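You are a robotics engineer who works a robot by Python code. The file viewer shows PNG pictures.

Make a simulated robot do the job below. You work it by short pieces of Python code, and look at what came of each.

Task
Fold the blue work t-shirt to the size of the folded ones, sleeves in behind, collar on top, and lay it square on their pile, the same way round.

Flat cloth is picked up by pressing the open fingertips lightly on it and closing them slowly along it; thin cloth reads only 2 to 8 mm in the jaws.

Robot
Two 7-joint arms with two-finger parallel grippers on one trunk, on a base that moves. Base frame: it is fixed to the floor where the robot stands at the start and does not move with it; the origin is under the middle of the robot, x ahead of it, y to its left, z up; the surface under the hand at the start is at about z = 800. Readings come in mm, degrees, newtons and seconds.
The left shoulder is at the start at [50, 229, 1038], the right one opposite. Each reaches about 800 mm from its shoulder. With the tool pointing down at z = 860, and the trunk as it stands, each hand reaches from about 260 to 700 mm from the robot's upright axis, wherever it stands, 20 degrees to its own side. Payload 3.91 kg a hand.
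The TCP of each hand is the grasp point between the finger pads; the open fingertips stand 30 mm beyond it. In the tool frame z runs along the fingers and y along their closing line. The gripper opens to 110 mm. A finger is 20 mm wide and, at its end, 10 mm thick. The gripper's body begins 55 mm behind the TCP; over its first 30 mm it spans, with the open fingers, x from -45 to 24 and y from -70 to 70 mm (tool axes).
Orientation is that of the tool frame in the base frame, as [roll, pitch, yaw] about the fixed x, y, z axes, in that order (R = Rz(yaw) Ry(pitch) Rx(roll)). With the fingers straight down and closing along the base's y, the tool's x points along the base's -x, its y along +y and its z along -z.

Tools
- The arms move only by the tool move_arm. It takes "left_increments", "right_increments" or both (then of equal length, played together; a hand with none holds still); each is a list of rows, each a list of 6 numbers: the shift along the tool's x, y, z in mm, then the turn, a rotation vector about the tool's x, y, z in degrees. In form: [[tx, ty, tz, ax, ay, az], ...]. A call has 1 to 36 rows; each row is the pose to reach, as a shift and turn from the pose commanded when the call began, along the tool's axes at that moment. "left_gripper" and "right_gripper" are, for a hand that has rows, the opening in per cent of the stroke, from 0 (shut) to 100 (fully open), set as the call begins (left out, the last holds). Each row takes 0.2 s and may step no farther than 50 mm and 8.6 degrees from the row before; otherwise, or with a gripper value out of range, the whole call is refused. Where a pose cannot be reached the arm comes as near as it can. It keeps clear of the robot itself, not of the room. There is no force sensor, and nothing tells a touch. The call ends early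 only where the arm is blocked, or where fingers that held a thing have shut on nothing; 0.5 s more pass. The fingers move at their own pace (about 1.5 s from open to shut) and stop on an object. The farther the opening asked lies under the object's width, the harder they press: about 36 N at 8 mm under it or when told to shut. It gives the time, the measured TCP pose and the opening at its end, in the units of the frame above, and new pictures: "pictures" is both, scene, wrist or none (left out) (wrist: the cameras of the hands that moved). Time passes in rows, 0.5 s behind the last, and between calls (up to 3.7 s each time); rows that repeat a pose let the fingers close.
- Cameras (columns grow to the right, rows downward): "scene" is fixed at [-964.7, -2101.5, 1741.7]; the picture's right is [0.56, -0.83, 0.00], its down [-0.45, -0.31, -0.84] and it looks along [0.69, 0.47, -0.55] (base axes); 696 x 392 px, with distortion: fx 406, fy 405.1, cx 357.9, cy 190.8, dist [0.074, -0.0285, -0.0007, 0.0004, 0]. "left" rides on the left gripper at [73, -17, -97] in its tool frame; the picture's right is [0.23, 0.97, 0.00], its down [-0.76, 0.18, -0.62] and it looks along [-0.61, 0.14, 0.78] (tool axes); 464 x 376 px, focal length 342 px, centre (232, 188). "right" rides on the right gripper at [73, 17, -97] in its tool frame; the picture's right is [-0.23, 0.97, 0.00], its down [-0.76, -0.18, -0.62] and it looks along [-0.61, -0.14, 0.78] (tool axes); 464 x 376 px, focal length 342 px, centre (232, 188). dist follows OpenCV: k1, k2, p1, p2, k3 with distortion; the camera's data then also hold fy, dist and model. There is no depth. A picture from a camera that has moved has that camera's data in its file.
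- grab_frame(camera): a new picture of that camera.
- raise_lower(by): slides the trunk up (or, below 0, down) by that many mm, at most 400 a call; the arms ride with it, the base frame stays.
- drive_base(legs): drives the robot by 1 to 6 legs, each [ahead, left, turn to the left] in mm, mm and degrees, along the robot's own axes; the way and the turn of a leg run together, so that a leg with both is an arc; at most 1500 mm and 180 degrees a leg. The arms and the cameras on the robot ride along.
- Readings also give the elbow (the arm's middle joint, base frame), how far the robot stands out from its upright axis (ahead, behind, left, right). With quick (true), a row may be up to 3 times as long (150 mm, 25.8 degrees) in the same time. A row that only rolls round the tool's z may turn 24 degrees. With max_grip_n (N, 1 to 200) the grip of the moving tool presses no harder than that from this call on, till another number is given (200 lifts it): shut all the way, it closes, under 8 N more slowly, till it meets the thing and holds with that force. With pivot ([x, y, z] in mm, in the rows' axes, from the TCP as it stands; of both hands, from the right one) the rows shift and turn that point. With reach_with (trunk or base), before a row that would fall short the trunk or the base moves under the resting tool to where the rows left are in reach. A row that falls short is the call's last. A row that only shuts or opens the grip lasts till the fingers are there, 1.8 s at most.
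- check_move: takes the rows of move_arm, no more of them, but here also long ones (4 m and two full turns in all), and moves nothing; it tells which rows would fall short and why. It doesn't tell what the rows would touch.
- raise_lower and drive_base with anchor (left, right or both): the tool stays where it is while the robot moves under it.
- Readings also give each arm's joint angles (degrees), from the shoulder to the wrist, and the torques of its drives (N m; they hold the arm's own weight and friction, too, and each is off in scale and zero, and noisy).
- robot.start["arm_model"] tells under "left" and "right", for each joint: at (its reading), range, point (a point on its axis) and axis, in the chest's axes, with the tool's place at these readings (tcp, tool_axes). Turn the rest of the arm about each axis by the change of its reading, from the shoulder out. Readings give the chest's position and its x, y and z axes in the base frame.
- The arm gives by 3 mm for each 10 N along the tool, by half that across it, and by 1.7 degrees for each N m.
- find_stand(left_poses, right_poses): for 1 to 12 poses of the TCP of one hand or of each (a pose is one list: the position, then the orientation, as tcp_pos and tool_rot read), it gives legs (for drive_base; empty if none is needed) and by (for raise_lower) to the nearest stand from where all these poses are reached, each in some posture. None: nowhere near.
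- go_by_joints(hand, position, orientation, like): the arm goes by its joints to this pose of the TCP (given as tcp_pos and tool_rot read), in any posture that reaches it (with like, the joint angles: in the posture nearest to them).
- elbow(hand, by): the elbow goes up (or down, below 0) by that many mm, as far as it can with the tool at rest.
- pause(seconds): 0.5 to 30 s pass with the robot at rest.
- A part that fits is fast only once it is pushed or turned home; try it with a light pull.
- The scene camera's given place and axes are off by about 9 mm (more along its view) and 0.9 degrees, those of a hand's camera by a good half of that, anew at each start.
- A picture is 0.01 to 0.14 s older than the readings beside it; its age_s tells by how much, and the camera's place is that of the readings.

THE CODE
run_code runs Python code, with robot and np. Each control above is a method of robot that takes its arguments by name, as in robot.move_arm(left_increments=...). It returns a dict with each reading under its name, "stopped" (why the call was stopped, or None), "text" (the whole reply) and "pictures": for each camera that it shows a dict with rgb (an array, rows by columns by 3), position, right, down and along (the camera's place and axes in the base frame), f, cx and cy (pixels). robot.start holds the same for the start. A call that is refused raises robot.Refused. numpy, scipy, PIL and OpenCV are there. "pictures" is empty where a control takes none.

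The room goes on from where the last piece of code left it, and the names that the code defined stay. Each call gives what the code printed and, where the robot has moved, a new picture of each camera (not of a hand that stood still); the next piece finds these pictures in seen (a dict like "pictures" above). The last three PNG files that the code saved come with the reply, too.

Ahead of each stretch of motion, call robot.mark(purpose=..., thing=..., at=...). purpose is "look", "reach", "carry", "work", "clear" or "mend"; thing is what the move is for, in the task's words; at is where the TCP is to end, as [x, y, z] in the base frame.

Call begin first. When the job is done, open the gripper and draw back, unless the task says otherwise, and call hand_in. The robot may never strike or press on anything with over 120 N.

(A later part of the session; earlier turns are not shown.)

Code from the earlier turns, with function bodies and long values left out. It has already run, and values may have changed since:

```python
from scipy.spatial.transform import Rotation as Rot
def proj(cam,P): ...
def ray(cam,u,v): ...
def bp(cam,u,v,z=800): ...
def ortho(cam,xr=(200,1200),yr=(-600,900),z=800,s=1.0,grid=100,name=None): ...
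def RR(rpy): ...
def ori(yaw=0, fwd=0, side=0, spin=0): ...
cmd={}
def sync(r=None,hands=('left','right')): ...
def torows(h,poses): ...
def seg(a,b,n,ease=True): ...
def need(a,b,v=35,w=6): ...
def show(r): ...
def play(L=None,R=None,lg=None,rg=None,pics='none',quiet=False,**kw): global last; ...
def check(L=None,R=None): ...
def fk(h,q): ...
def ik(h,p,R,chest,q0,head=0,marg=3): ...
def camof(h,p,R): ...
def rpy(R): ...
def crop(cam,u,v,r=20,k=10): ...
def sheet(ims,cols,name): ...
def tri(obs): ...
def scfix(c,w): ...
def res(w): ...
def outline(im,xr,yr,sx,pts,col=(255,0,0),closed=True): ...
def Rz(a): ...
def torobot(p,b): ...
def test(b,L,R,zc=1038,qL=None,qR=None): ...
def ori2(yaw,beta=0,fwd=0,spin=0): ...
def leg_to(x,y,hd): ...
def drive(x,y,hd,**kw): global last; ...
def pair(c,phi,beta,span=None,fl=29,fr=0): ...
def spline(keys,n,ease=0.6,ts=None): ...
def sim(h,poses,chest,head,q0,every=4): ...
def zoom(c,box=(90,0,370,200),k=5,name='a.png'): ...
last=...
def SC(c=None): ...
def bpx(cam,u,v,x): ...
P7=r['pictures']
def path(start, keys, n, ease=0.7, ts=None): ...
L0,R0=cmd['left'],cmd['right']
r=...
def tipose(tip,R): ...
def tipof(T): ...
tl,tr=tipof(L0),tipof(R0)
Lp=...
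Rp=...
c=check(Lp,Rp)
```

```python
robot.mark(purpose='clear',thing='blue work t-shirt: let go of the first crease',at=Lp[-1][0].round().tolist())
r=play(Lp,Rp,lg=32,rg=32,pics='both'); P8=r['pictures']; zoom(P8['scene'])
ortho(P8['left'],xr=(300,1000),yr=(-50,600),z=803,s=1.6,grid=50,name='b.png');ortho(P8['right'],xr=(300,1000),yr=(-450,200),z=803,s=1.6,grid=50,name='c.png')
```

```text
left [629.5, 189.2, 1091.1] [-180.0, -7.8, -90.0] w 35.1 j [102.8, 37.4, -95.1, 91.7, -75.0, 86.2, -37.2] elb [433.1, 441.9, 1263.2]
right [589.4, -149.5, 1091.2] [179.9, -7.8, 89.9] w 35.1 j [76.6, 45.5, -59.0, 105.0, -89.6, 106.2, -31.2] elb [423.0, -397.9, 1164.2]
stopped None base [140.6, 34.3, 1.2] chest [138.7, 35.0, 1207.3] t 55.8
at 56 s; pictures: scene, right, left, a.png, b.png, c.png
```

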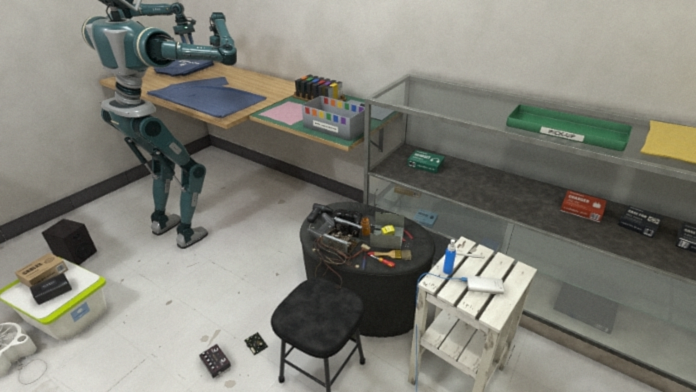

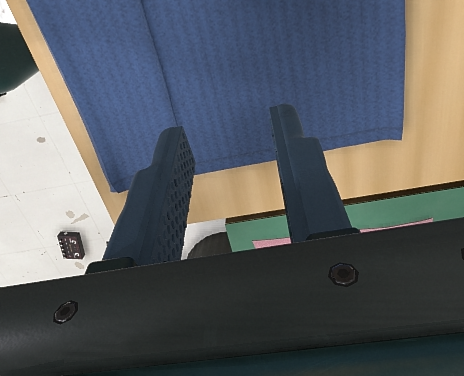

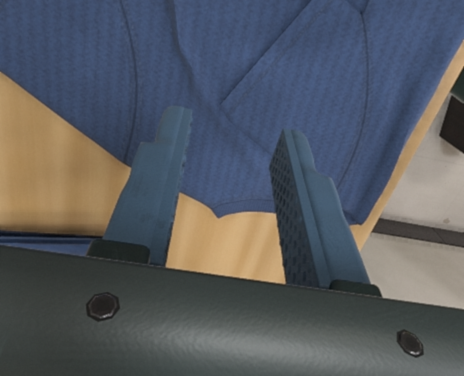

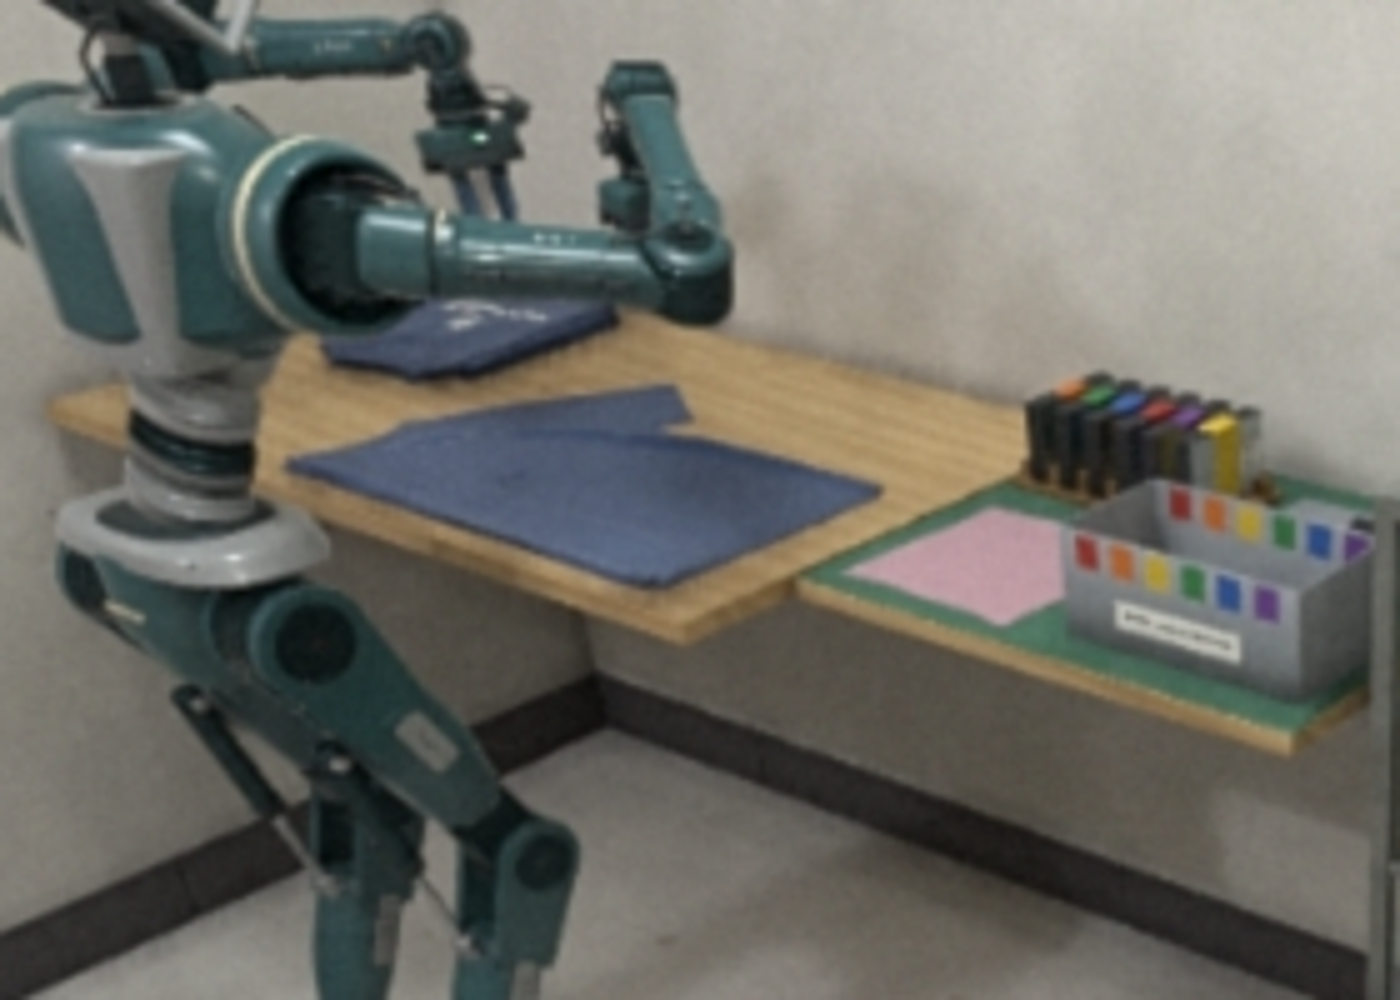

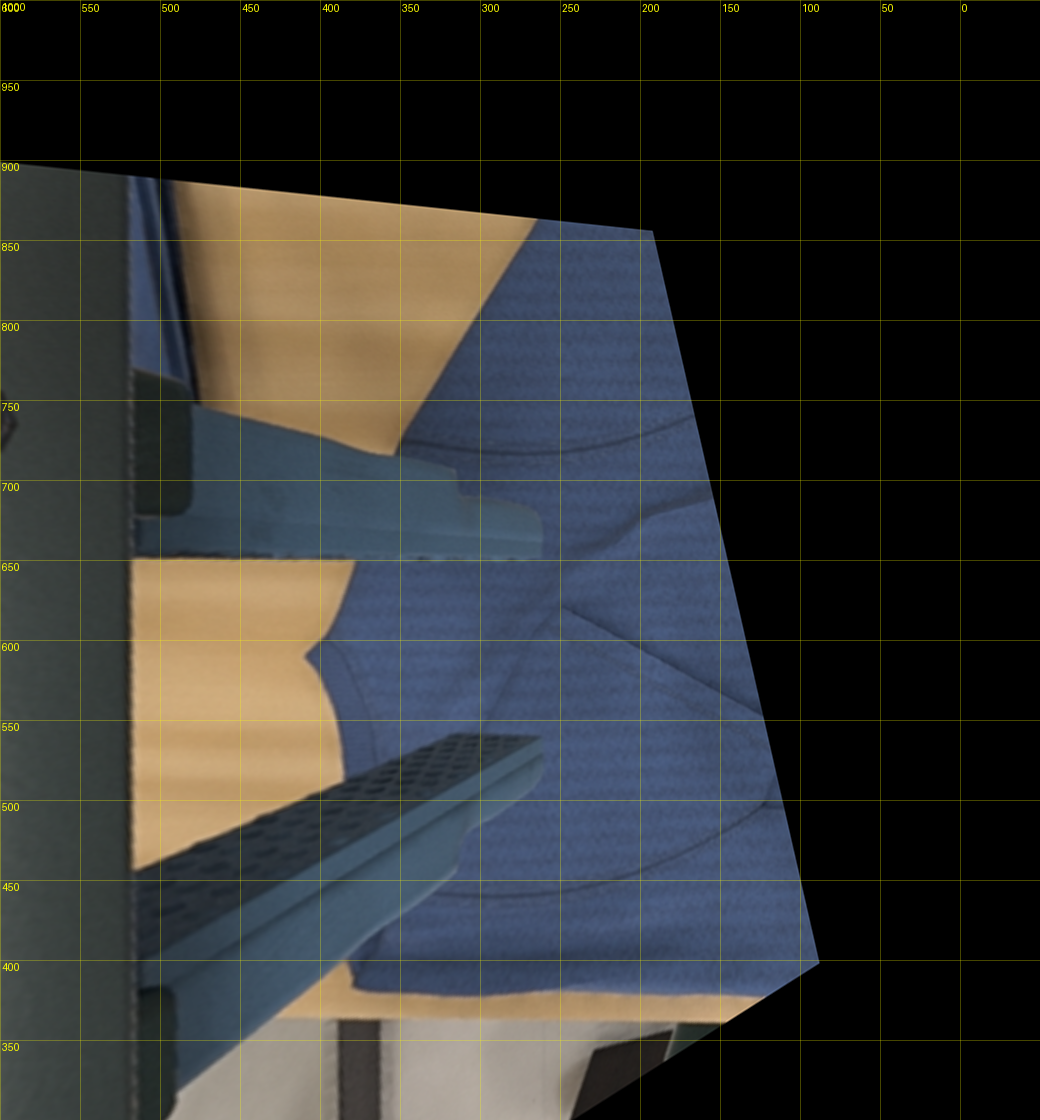

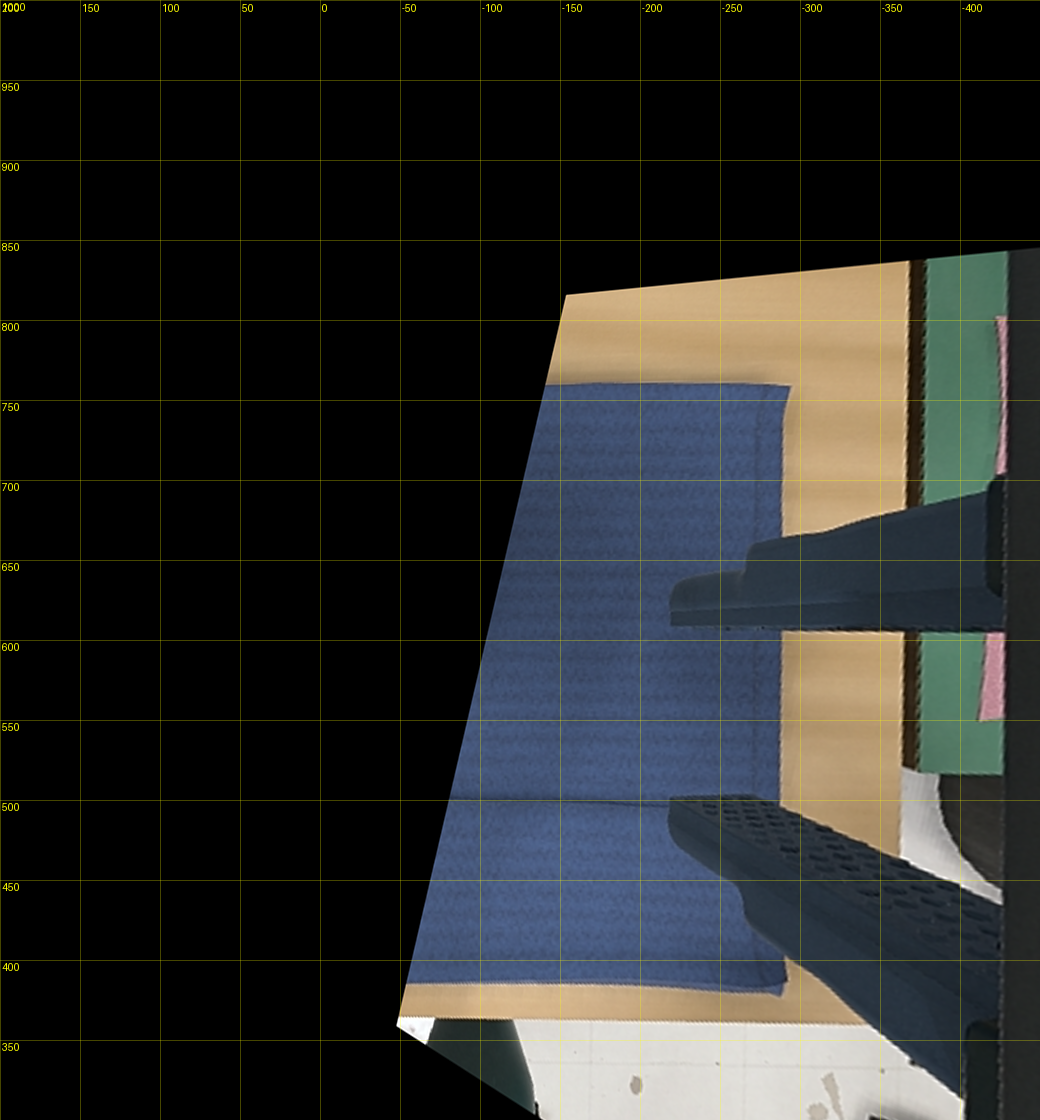

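```python
robot.mark(purpose='reach',thing='blue work t-shirt: far sleeve and hem corner',at=[843,236,835])
r=robot.raise_lower(by=-85); last=r; sync(r); show(r)
r=drive(212,34,0)
```

```text
left [629.1, 189.6, 1006.8] [-180.0, -7.9, -90.0] w 35.1 j [103.3, 37.5, -95.5, 91.7, -74.6, 86.1, -37.3] elb [433.0, 442.9, 1179.0]
right [589.4, -150.2, 1007.8] [179.8, -7.9, 89.9] w 35.1 j [76.5, 45.4, -58.4, 105.0, -89.6, 106.7, -31.2] elb [423.0, -397.1, 1077.8]
stopped None base [140.6, 34.3, 1.2] chest [138.7, 35.2, 1121.2] t 57.4
leg [71.4 -1.  -1.2]
left [703.8, 179.0, 1005.7] [180.0, -7.8, -91.3] w 35.1 j [103.2, 37.5, -95.5, 91.8, -74.7, 86.0, -37.3] elb [512.0, 436.0, 1178.0]
right [656.7, -160.1, 1006.8] [179.9, -7.9, 88.8] w 35.1 j [76.4, 45.4, -58.4, 105.0, -89.7, 106.6, -31.2] elb [485.0, -404.1, 1077.0]
stopped None base [209.7, 36.6, -0.1] chest [210.1, 34.6, 1121.2] t 58.7
at 59 s; pictures: scene, right, left
```

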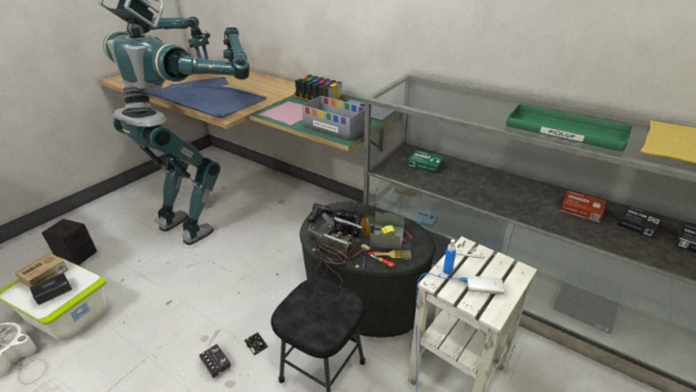

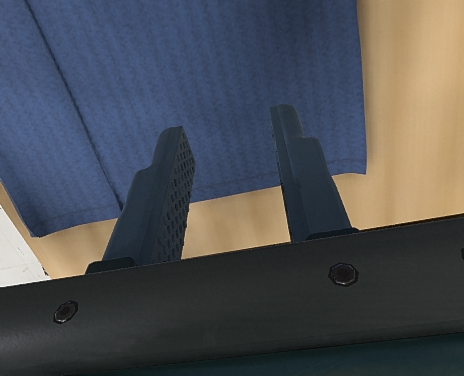

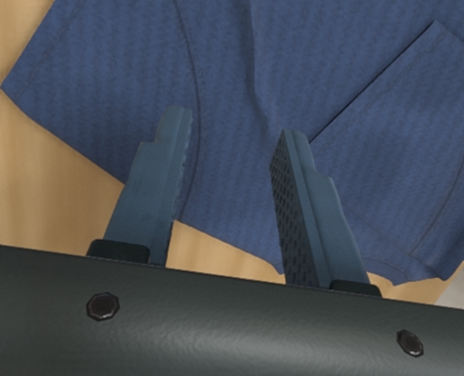

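```python
P9=dict(seen)
ortho(P9['left'],xr=(340,950),yr=(50,500),z=803,s=2,grid=50,name='b.png');ortho(P9['right'],xr=(340,850),yr=(-400,-50),z=803,s=2,grid=50,name='c.png')
```

```text
at 59 s; pictures: b.png, c.png
```

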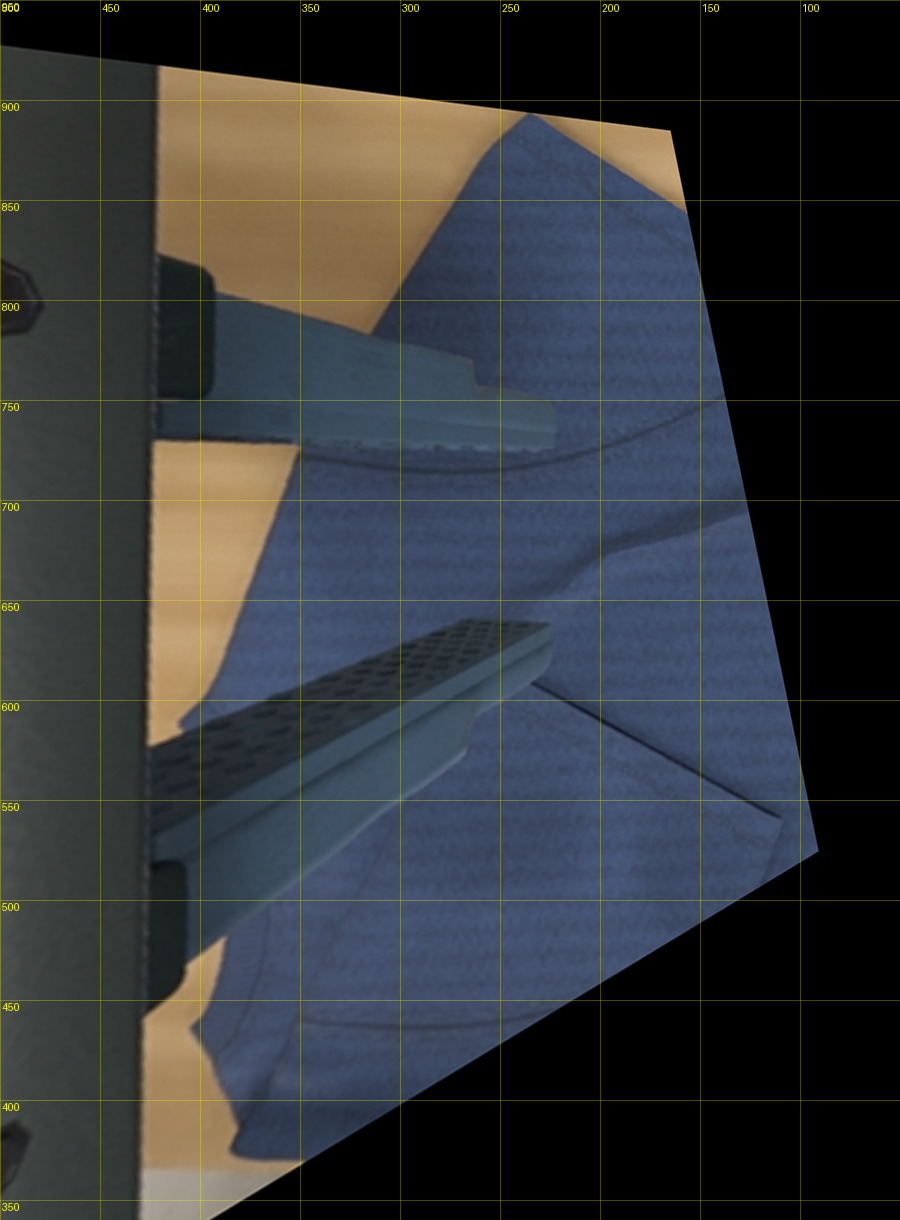

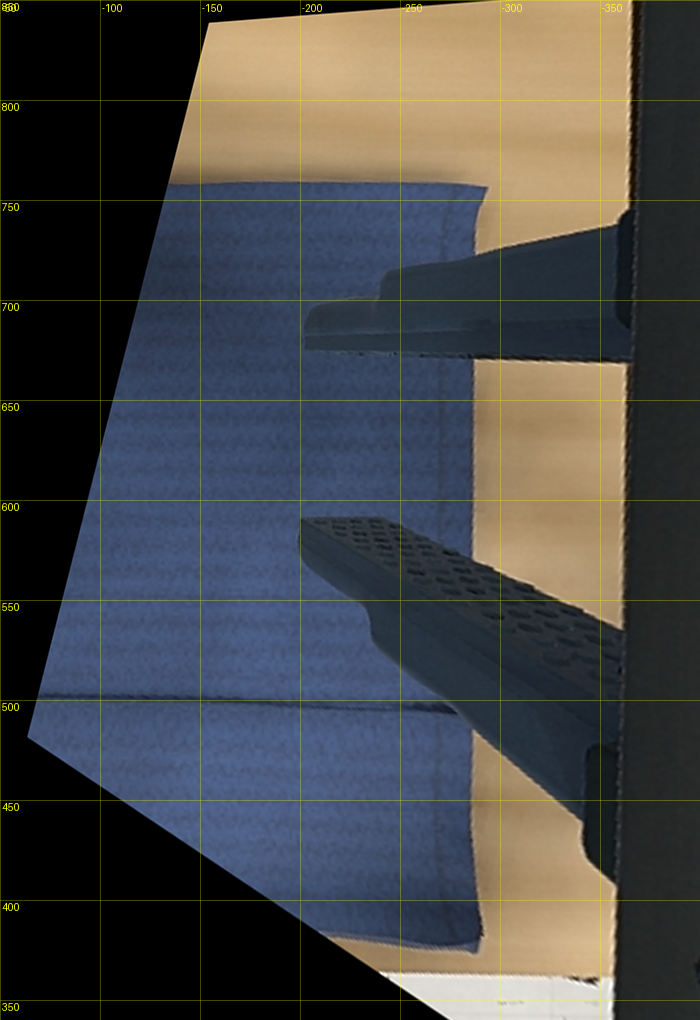

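```python
Lg=(np.array([845,232,831.]),ori2(90)); Rg=(np.array([724,-265,832.]),ori2(90,0,0,180))
Lp=path(cmd['left'],[(Lg[0]+[-6,-2,35],Lg[1]),Lg],12,ease=1); Rp=path(cmd['right'],[(Rg[0]+[-3,4,35],Rg[1]),Rg],12,ease=1)
c=check(Lp,Rp)
if 'every row' in c['text']:
    r=play(Lp,Rp,lg=40,rg=40,pics='both')
```

```text
every row is in reach
left [844.7, 231.7, 833.1] [-179.8, -0.3, -90.0] w 44.0 j [83.6, 14.2, -100.9, 35.3, -83.2, 77.5, -69.0] elb [564.2, 320.1, 1084.0]
right [723.8, -265.1, 834.9] [179.8, 0.1, 89.9] w 44.4 j [68.4, 48.8, -75.3, 84.2, -103.9, 86.7, -56.1] elb [464.0, -416.1, 1046.0]
stopped None base [210.0, 36.6, -0.1] chest [209.3, 34.7, 1121.9] t 61.4
at 61 s; pictures: scene, right, left
```

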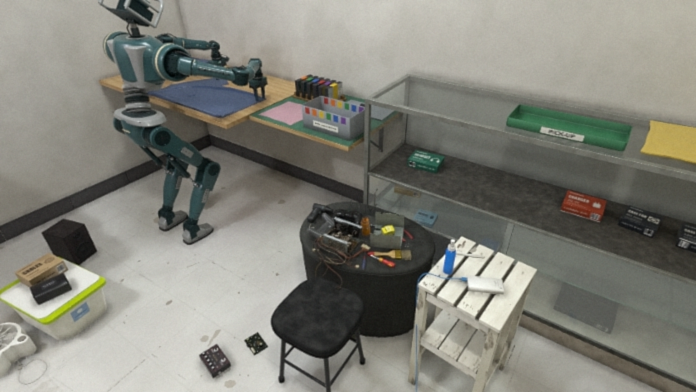

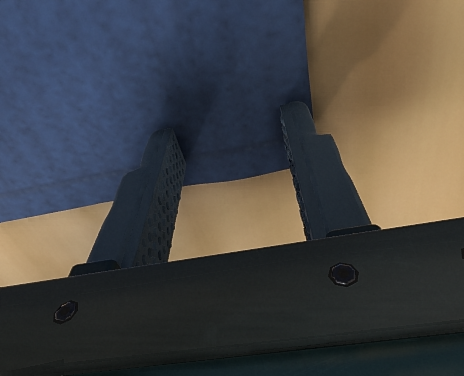

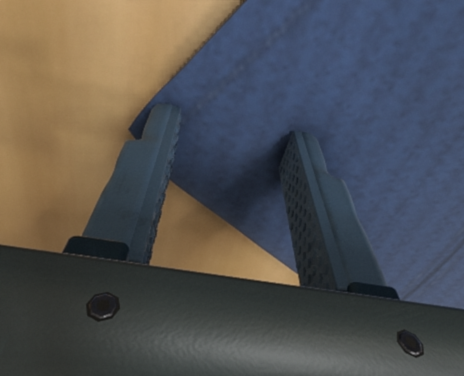

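```python
robot.mark(purpose='work',thing='blue work t-shirt: pinch the far sleeve and hem corner',at=[828,232,831])
Lp=seg(cmd['left'],(np.array([828,232,830.5]),Lg[1]),8,ease=False); Rp=seg(cmd['right'],(np.array([707,-265,832.]),Rg[1]),8,ease=False)
r=play(Lp+Lp[-1:],Rp+Rp[-1:],lg=0,rg=0,max_grip_n=7.5,pics='both')
```

```text
left [828.3, 231.8, 833.3] [-179.9, -0.3, -89.9] w 3.0 j [84.5, 19.2, -101.5, 46.0, -84.2, 76.6, -63.2] elb [558.0, 346.1, 1089.0]
right [707.3, -264.7, 835.0] [179.8, -0.1, 90.0] w 5.5 j [67.5, 51.4, -75.2, 88.9, -103.8, 86.5, -54.0] elb [454.0, -424.8, 1046.1]
stopped None base [210.1, 36.7, -0.1] chest [209.6, 34.8, 1121.7] t 64.5
at 64 s; pictures: scene, right, left
```

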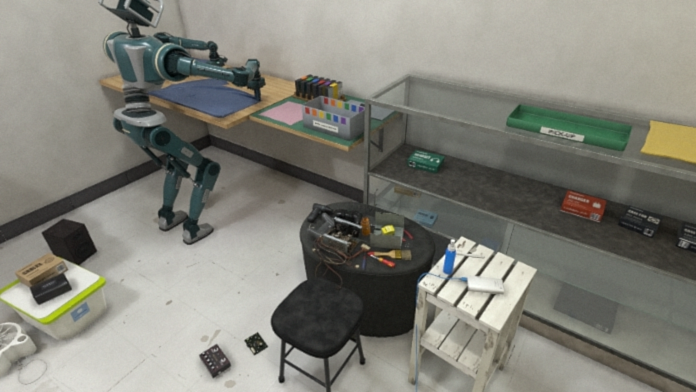

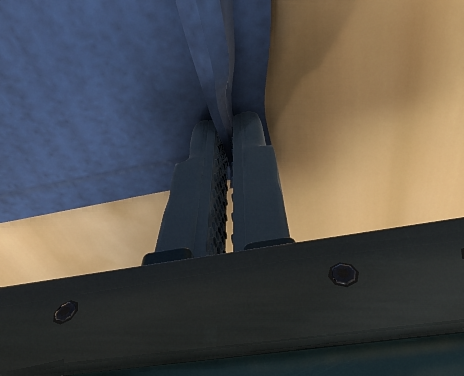

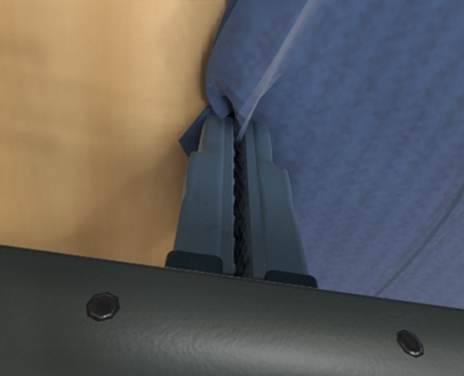

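```python
def arc(x0,x1,y,z0,z1,h,b1,spin,n,f1=0):
    out=[]
    for i in range(1,n+1):
        t=i/n; t=0.5*t+0.5*(0.5-0.5*np.cos(np.pi*t)); a=np.pi*t; w=(1-np.cos(a))/2
        out.append(tipose([x0+(x1-x0)*w,y,z0+(z1-z0)*w+h*np.sin(a)**1.15 if i<n else z1],ori2(90,b1*w,f1*w,spin)))
    return out
for b1 in (15,10,5):
    Lp=arc(828,477,232,803,818,125,b1,0,18); Rp=arc(707,600,-265,805,815,38,25,180,18)
    c=check(Lp,Rp)
    if 'every row' in c['text']: break
print(b1)
if 'every row' in c['text']:
    robot.mark(purpose='work',thing='blue work t-shirt: fold the far side and sleeve in',at=Lp[-1][0].round().tolist())
    r=play([cmd['left']]+Lp,[cmd['right']]+Rp,lg=0,rg=0,max_grip_n=200,pics='both'); zoom(r['pictures']['scene'])
    ortho(SC(r['pictures']['scene']),xr=(250,1150),yr=(-450,800),s=1.2,name='b.png')
```

```text
left hand would fall short: row 13, 14, 15, 16, 17, 18 (row 13: joint 4 at its end (1 is at the shoulder); short by 16.0 mm and 1.0 degrees; the last pose is in reach with the trunk moved by 100.0 mm; with reach_with the robot looks for a place from which the rows are in reach)
left hand would fall short: row 14, 15, 16, 17, 18 (row 14: joint 4 at its end (1 is at the shoulder); short by 24.0 mm and 1.0 degrees; the last pose is in reach with the trunk moved by 50.0 mm; with reach_with the robot looks for a place from which the rows are in reach)
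left hand would fall short: row 15, 16, 17, 18 (row 15: joint 4 at its end (1 is at the shoulder); short by 21.0 mm and 0.0 degrees; the last pose is in reach with the trunk moved by 50.0 mm; with reach_with the robot looks for a place from which the rows are in reach)
5
at 64 s; pictures: scene
```

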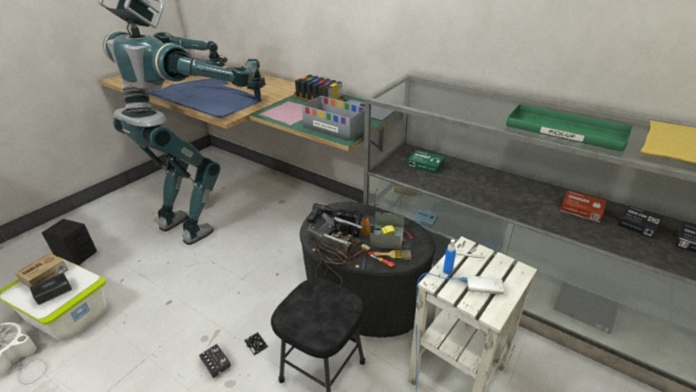

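```python
Lp=path(cmd['left'],[tipose([818,232,845],ori2(90)),tipose([775,232,905],ori2(90)),tipose([720,232,932],ori2(90,3))],9)
Rp=path(cmd['right'],[tipose([704,-265,818],ori2(90,0,0,180)),tipose([697,-265,832],ori2(90,2,0,180)),tipose([688,-265,841],ori2(90,6,0,180))],9)
c=check(Lp,Rp)
if 'every row' in c['text']:
    robot.mark(purpose='work',thing='blue work t-shirt: fold the far side and sleeve in',at=[470,232,846])
    r=play([cmd['left']]+Lp,[cmd['right']]+Rp,lg=0,rg=0,max_grip_n=200)
    if not r['stopped']:
        r=robot.drive_base(legs=[[-70,0,0]]); last=r; sync(r); show(r); zoom(r['pictures']['scene'])
```

```text
every row is in reach
left [717.6, 232.0, 962.4] [-177.2, 0.1, -90.0] w 3.0 j [101.7, 41.0, -100.9, 92.8, -83.6, 84.7, -39.0] elb [504.0, 451.2, 1168.1]
right [685.2, -265.1, 870.9] [174.2, 0.0, 90.1] w 3.7 j [68.4, 58.3, -73.2, 101.5, -105.1, 86.1, -48.6] elb [428.0, -448.8, 1060.9]
stopped None base [210.1, 36.6, -0.1] chest [210.1, 34.5, 1121.7] t 66.8
left [648.6, 232.1, 962.6] [-176.8, -0.1, -90.0] w 3.0 j [101.6, 41.2, -100.9, 93.0, -83.8, 84.4, -38.9] elb [434.0, 451.9, 1167.9]
right [615.8, -265.0, 871.1] [174.2, 0.0, 90.1] w 3.7 j [68.4, 58.3, -73.2, 101.5, -105.1, 86.1, -48.6] elb [359.0, -448.1, 1061.0]
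stopped None base [136.6, 31.5, -0.2] chest [140.7, 34.7, 1121.8] t 68.2
at 68 s; pictures: scene, right, left, a.png
```

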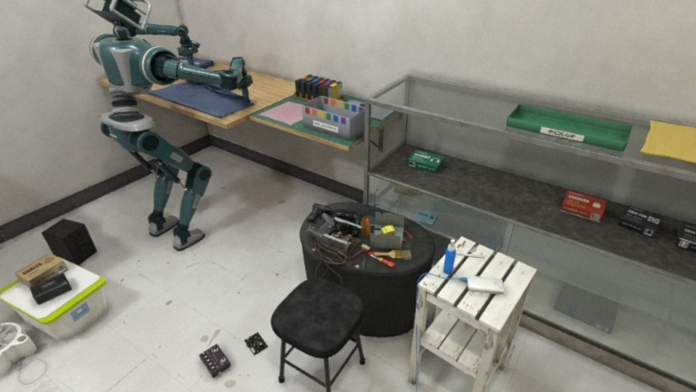

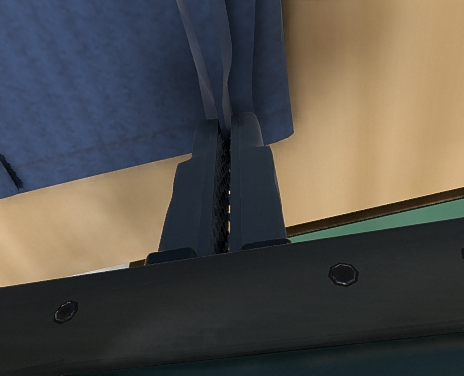

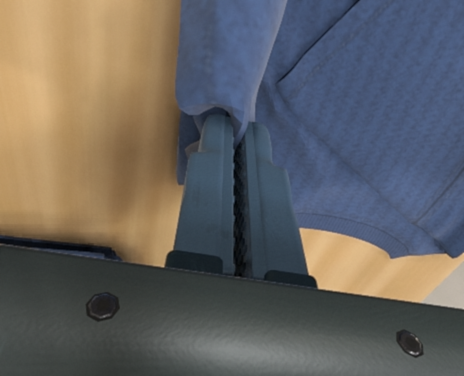

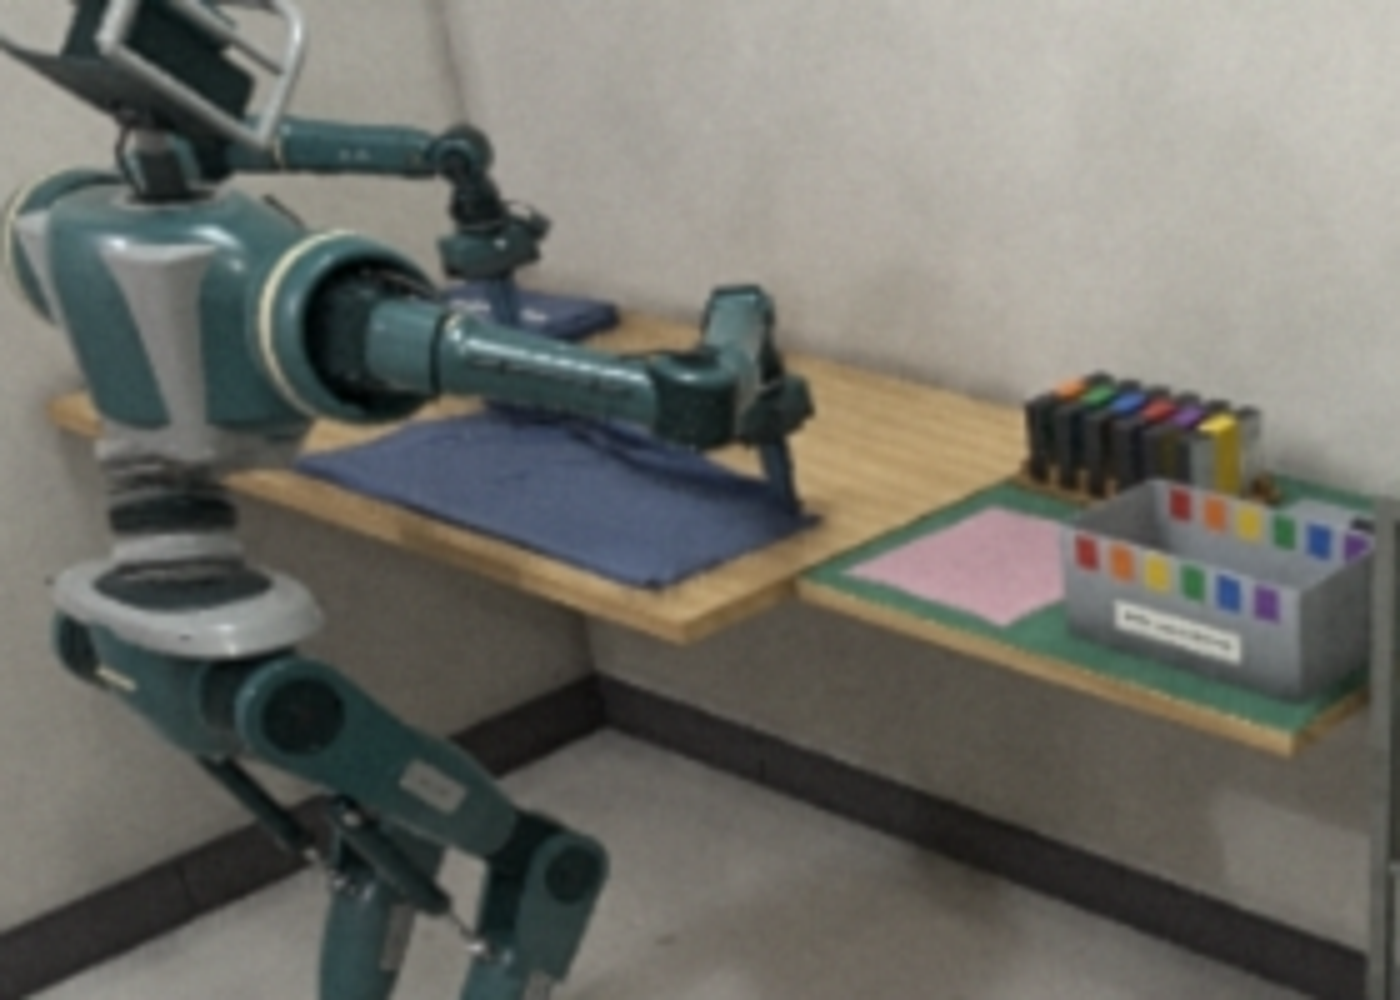

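```python
for b1 in (22,17,12):
    Lp=path(cmd['left'],[tipose([570,232,915],ori2(90,b1*.5)),tipose([505,232,862],ori2(90,b1*.9)),tipose([480,232,822],ori2(90,b1))],11)
    Rp=path(cmd['right'],[tipose([612,-265,834],ori2(90,14,0,180)),tipose([605,-265,826],ori2(90,24,0,180)),tipose([602,-265,819],ori2(90,30,0,180))],11)
    c=check(Lp,Rp)
    if 'every row' in c['text']: break
if 'every row' in c['text']:
    r=play(Lp,Rp,pics='both'); zoom(r['pictures']['scene']); P10=r['pictures']
    ortho(SC(r['pictures']['scene']),xr=(250,1150),yr=(-450,800),s=1.2,name='b.png')
    ortho(P10['right'],xr=(450,750),yr=(-400,-150),z=806,s=3,grid=25,name='c.png')
```

```text
every row is in reach
left [468.2, 232.0, 849.5] [-158.3, -0.1, -90.0] w 3.0 j [88.7, 59.1, -114.7, 143.5, -134.1, 75.6, 3.1] elb [365.9, 519.9, 1107.9]
right [586.9, -264.9, 844.7] [150.0, -0.1, 90.0] w 3.3 j [56.6, 71.4, -75.0, 122.4, -133.4, 63.7, -31.3] elb [289.8, -482.2, 1059.9]
stopped None base [136.3, 31.5, -0.2] chest [140.6, 34.7, 1120.3] t 72.1
at 72 s; pictures: scene, right, left, a.png, b.png, c.png
```

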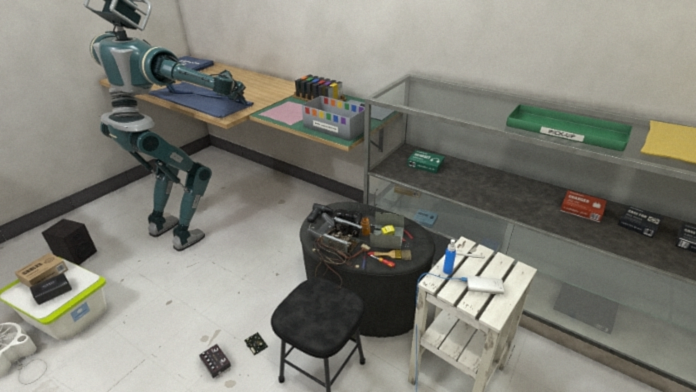

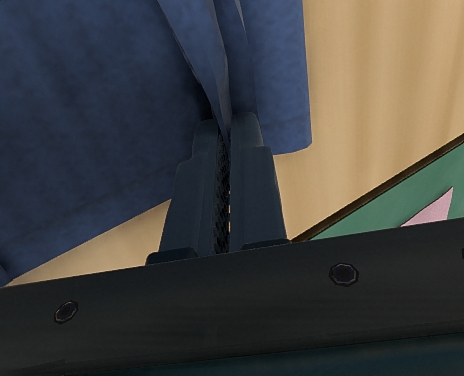

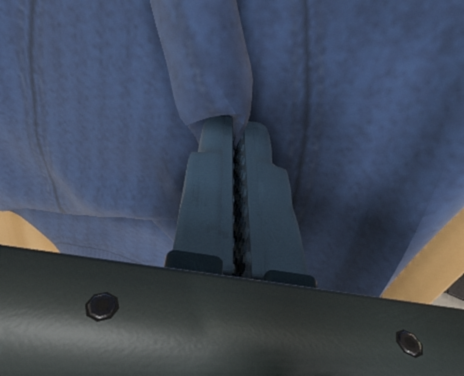

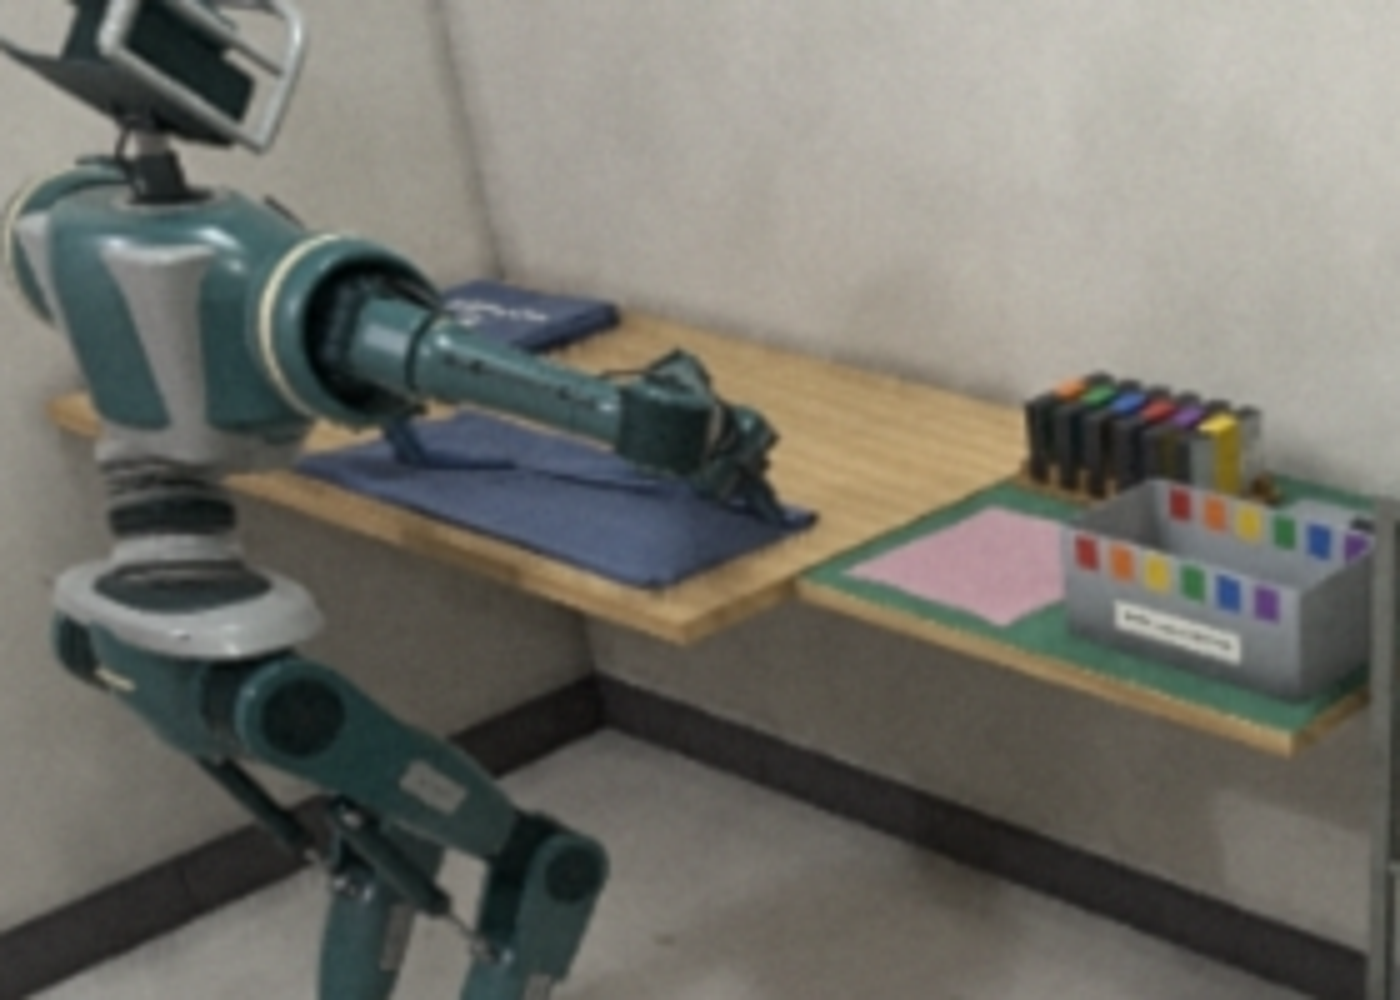

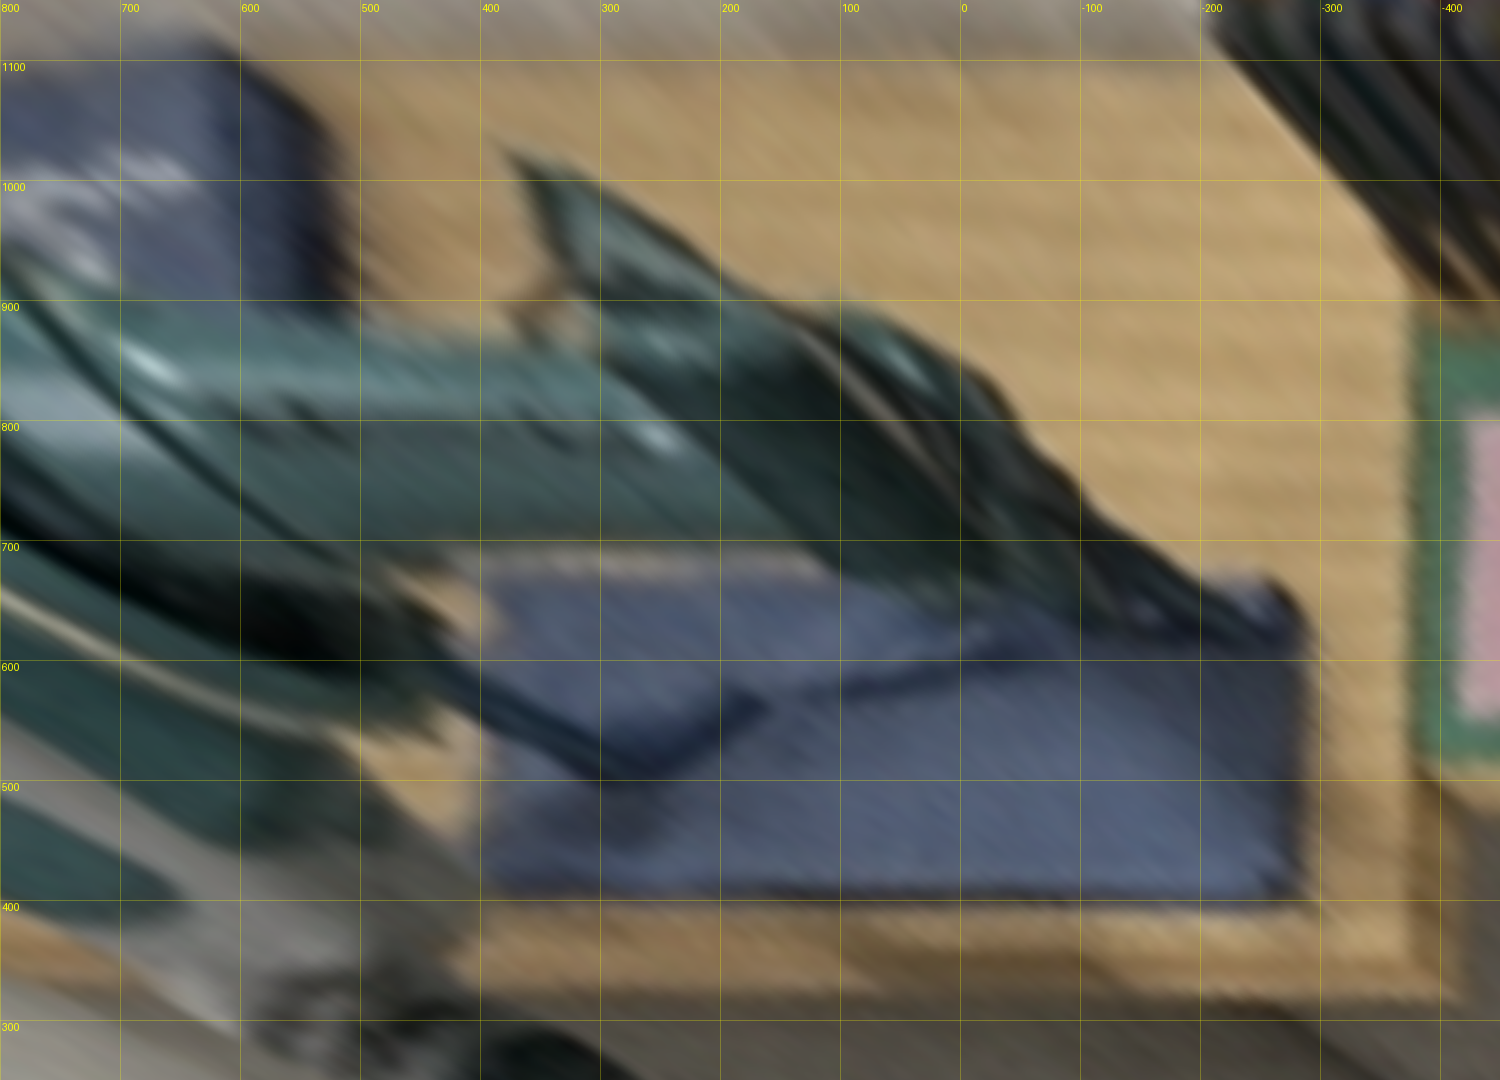

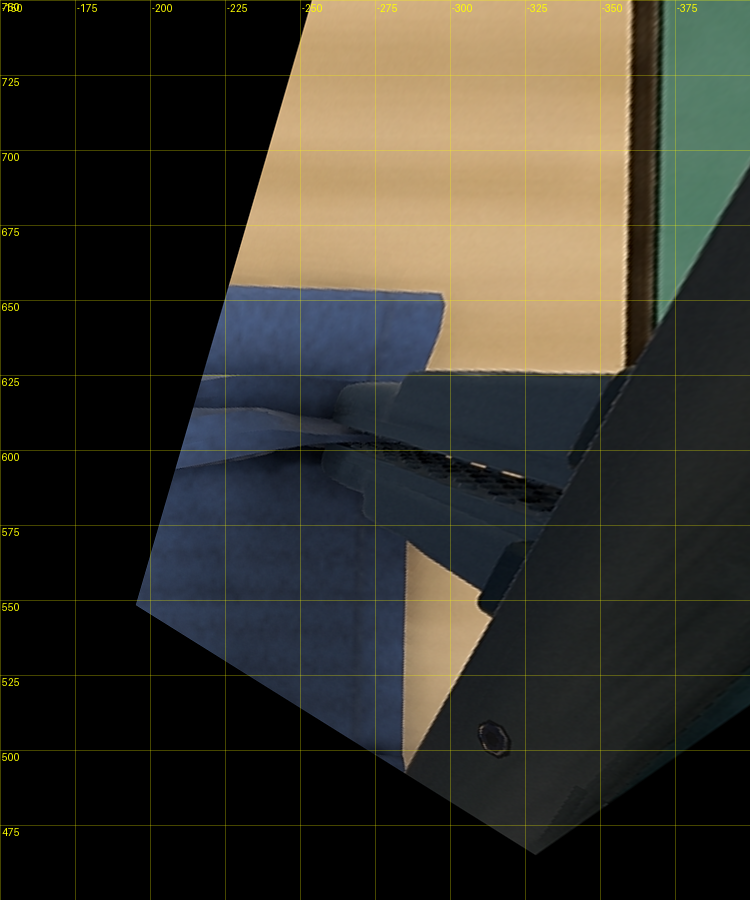

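```python
L0,R0=cmd['left'],cmd['right']; tl,tr=tipof(L0),tipof(R0)
Lp=[L0]*2+path(L0,[tipose(tl+[-3,0,18],ori2(90,15)),tipose(tl+[-3,0,55],ori2(90,5)),(np.array([540,160,1060.]),ori2(90,0,-8))],13)
Rp=[R0]*2+path(R0,[tipose(tr+[-8,0,16],ori2(90,27,0,180)),tipose(tr+[-20,0,55],ori2(90,17,0,180)),(np.array([520,-140,1060.]),ori2(90,0,8,180))],13)
c=check(Lp,Rp)
if 'every row' in c['text']:
    robot.mark(purpose='clear',thing='blue work t-shirt: let go of the folded-in side',at=Lp[-1][0].round().tolist())
    r=play(Lp,Rp,lg=42,rg=42,pics='both'); P11=r['pictures']; zoom(P11['scene'])
    ortho(P11['left'],xr=(300,800),yr=(0,550),z=805,s=2,grid=50,name='b.png');ortho(P11['right'],xr=(300,800),yr=(-400,50),z=805,s=2,grid=50,name='c.png')
```

```text
every row is in reach
left [539.7, 160.0, 1059.9] [180.0, -7.9, -90.1] w 45.9 j [112.0, 42.4, -92.3, 110.8, -67.5, 88.6, -20.7] elb [417.0, 457.0, 1210.0]
right [519.5, -139.8, 1059.8] [-180.0, -7.8, 90.1] w 46.6 j [92.4, 49.8, -67.4, 116.6, -74.2, 103.6, -19.8] elb [402.9, -420.0, 1137.0]
stopped None base [136.3, 31.5, -0.2] chest [140.7, 34.7, 1120.4] t 76.5
at 77 s; pictures: scene, right, left, a.png, b.png, c.png
```

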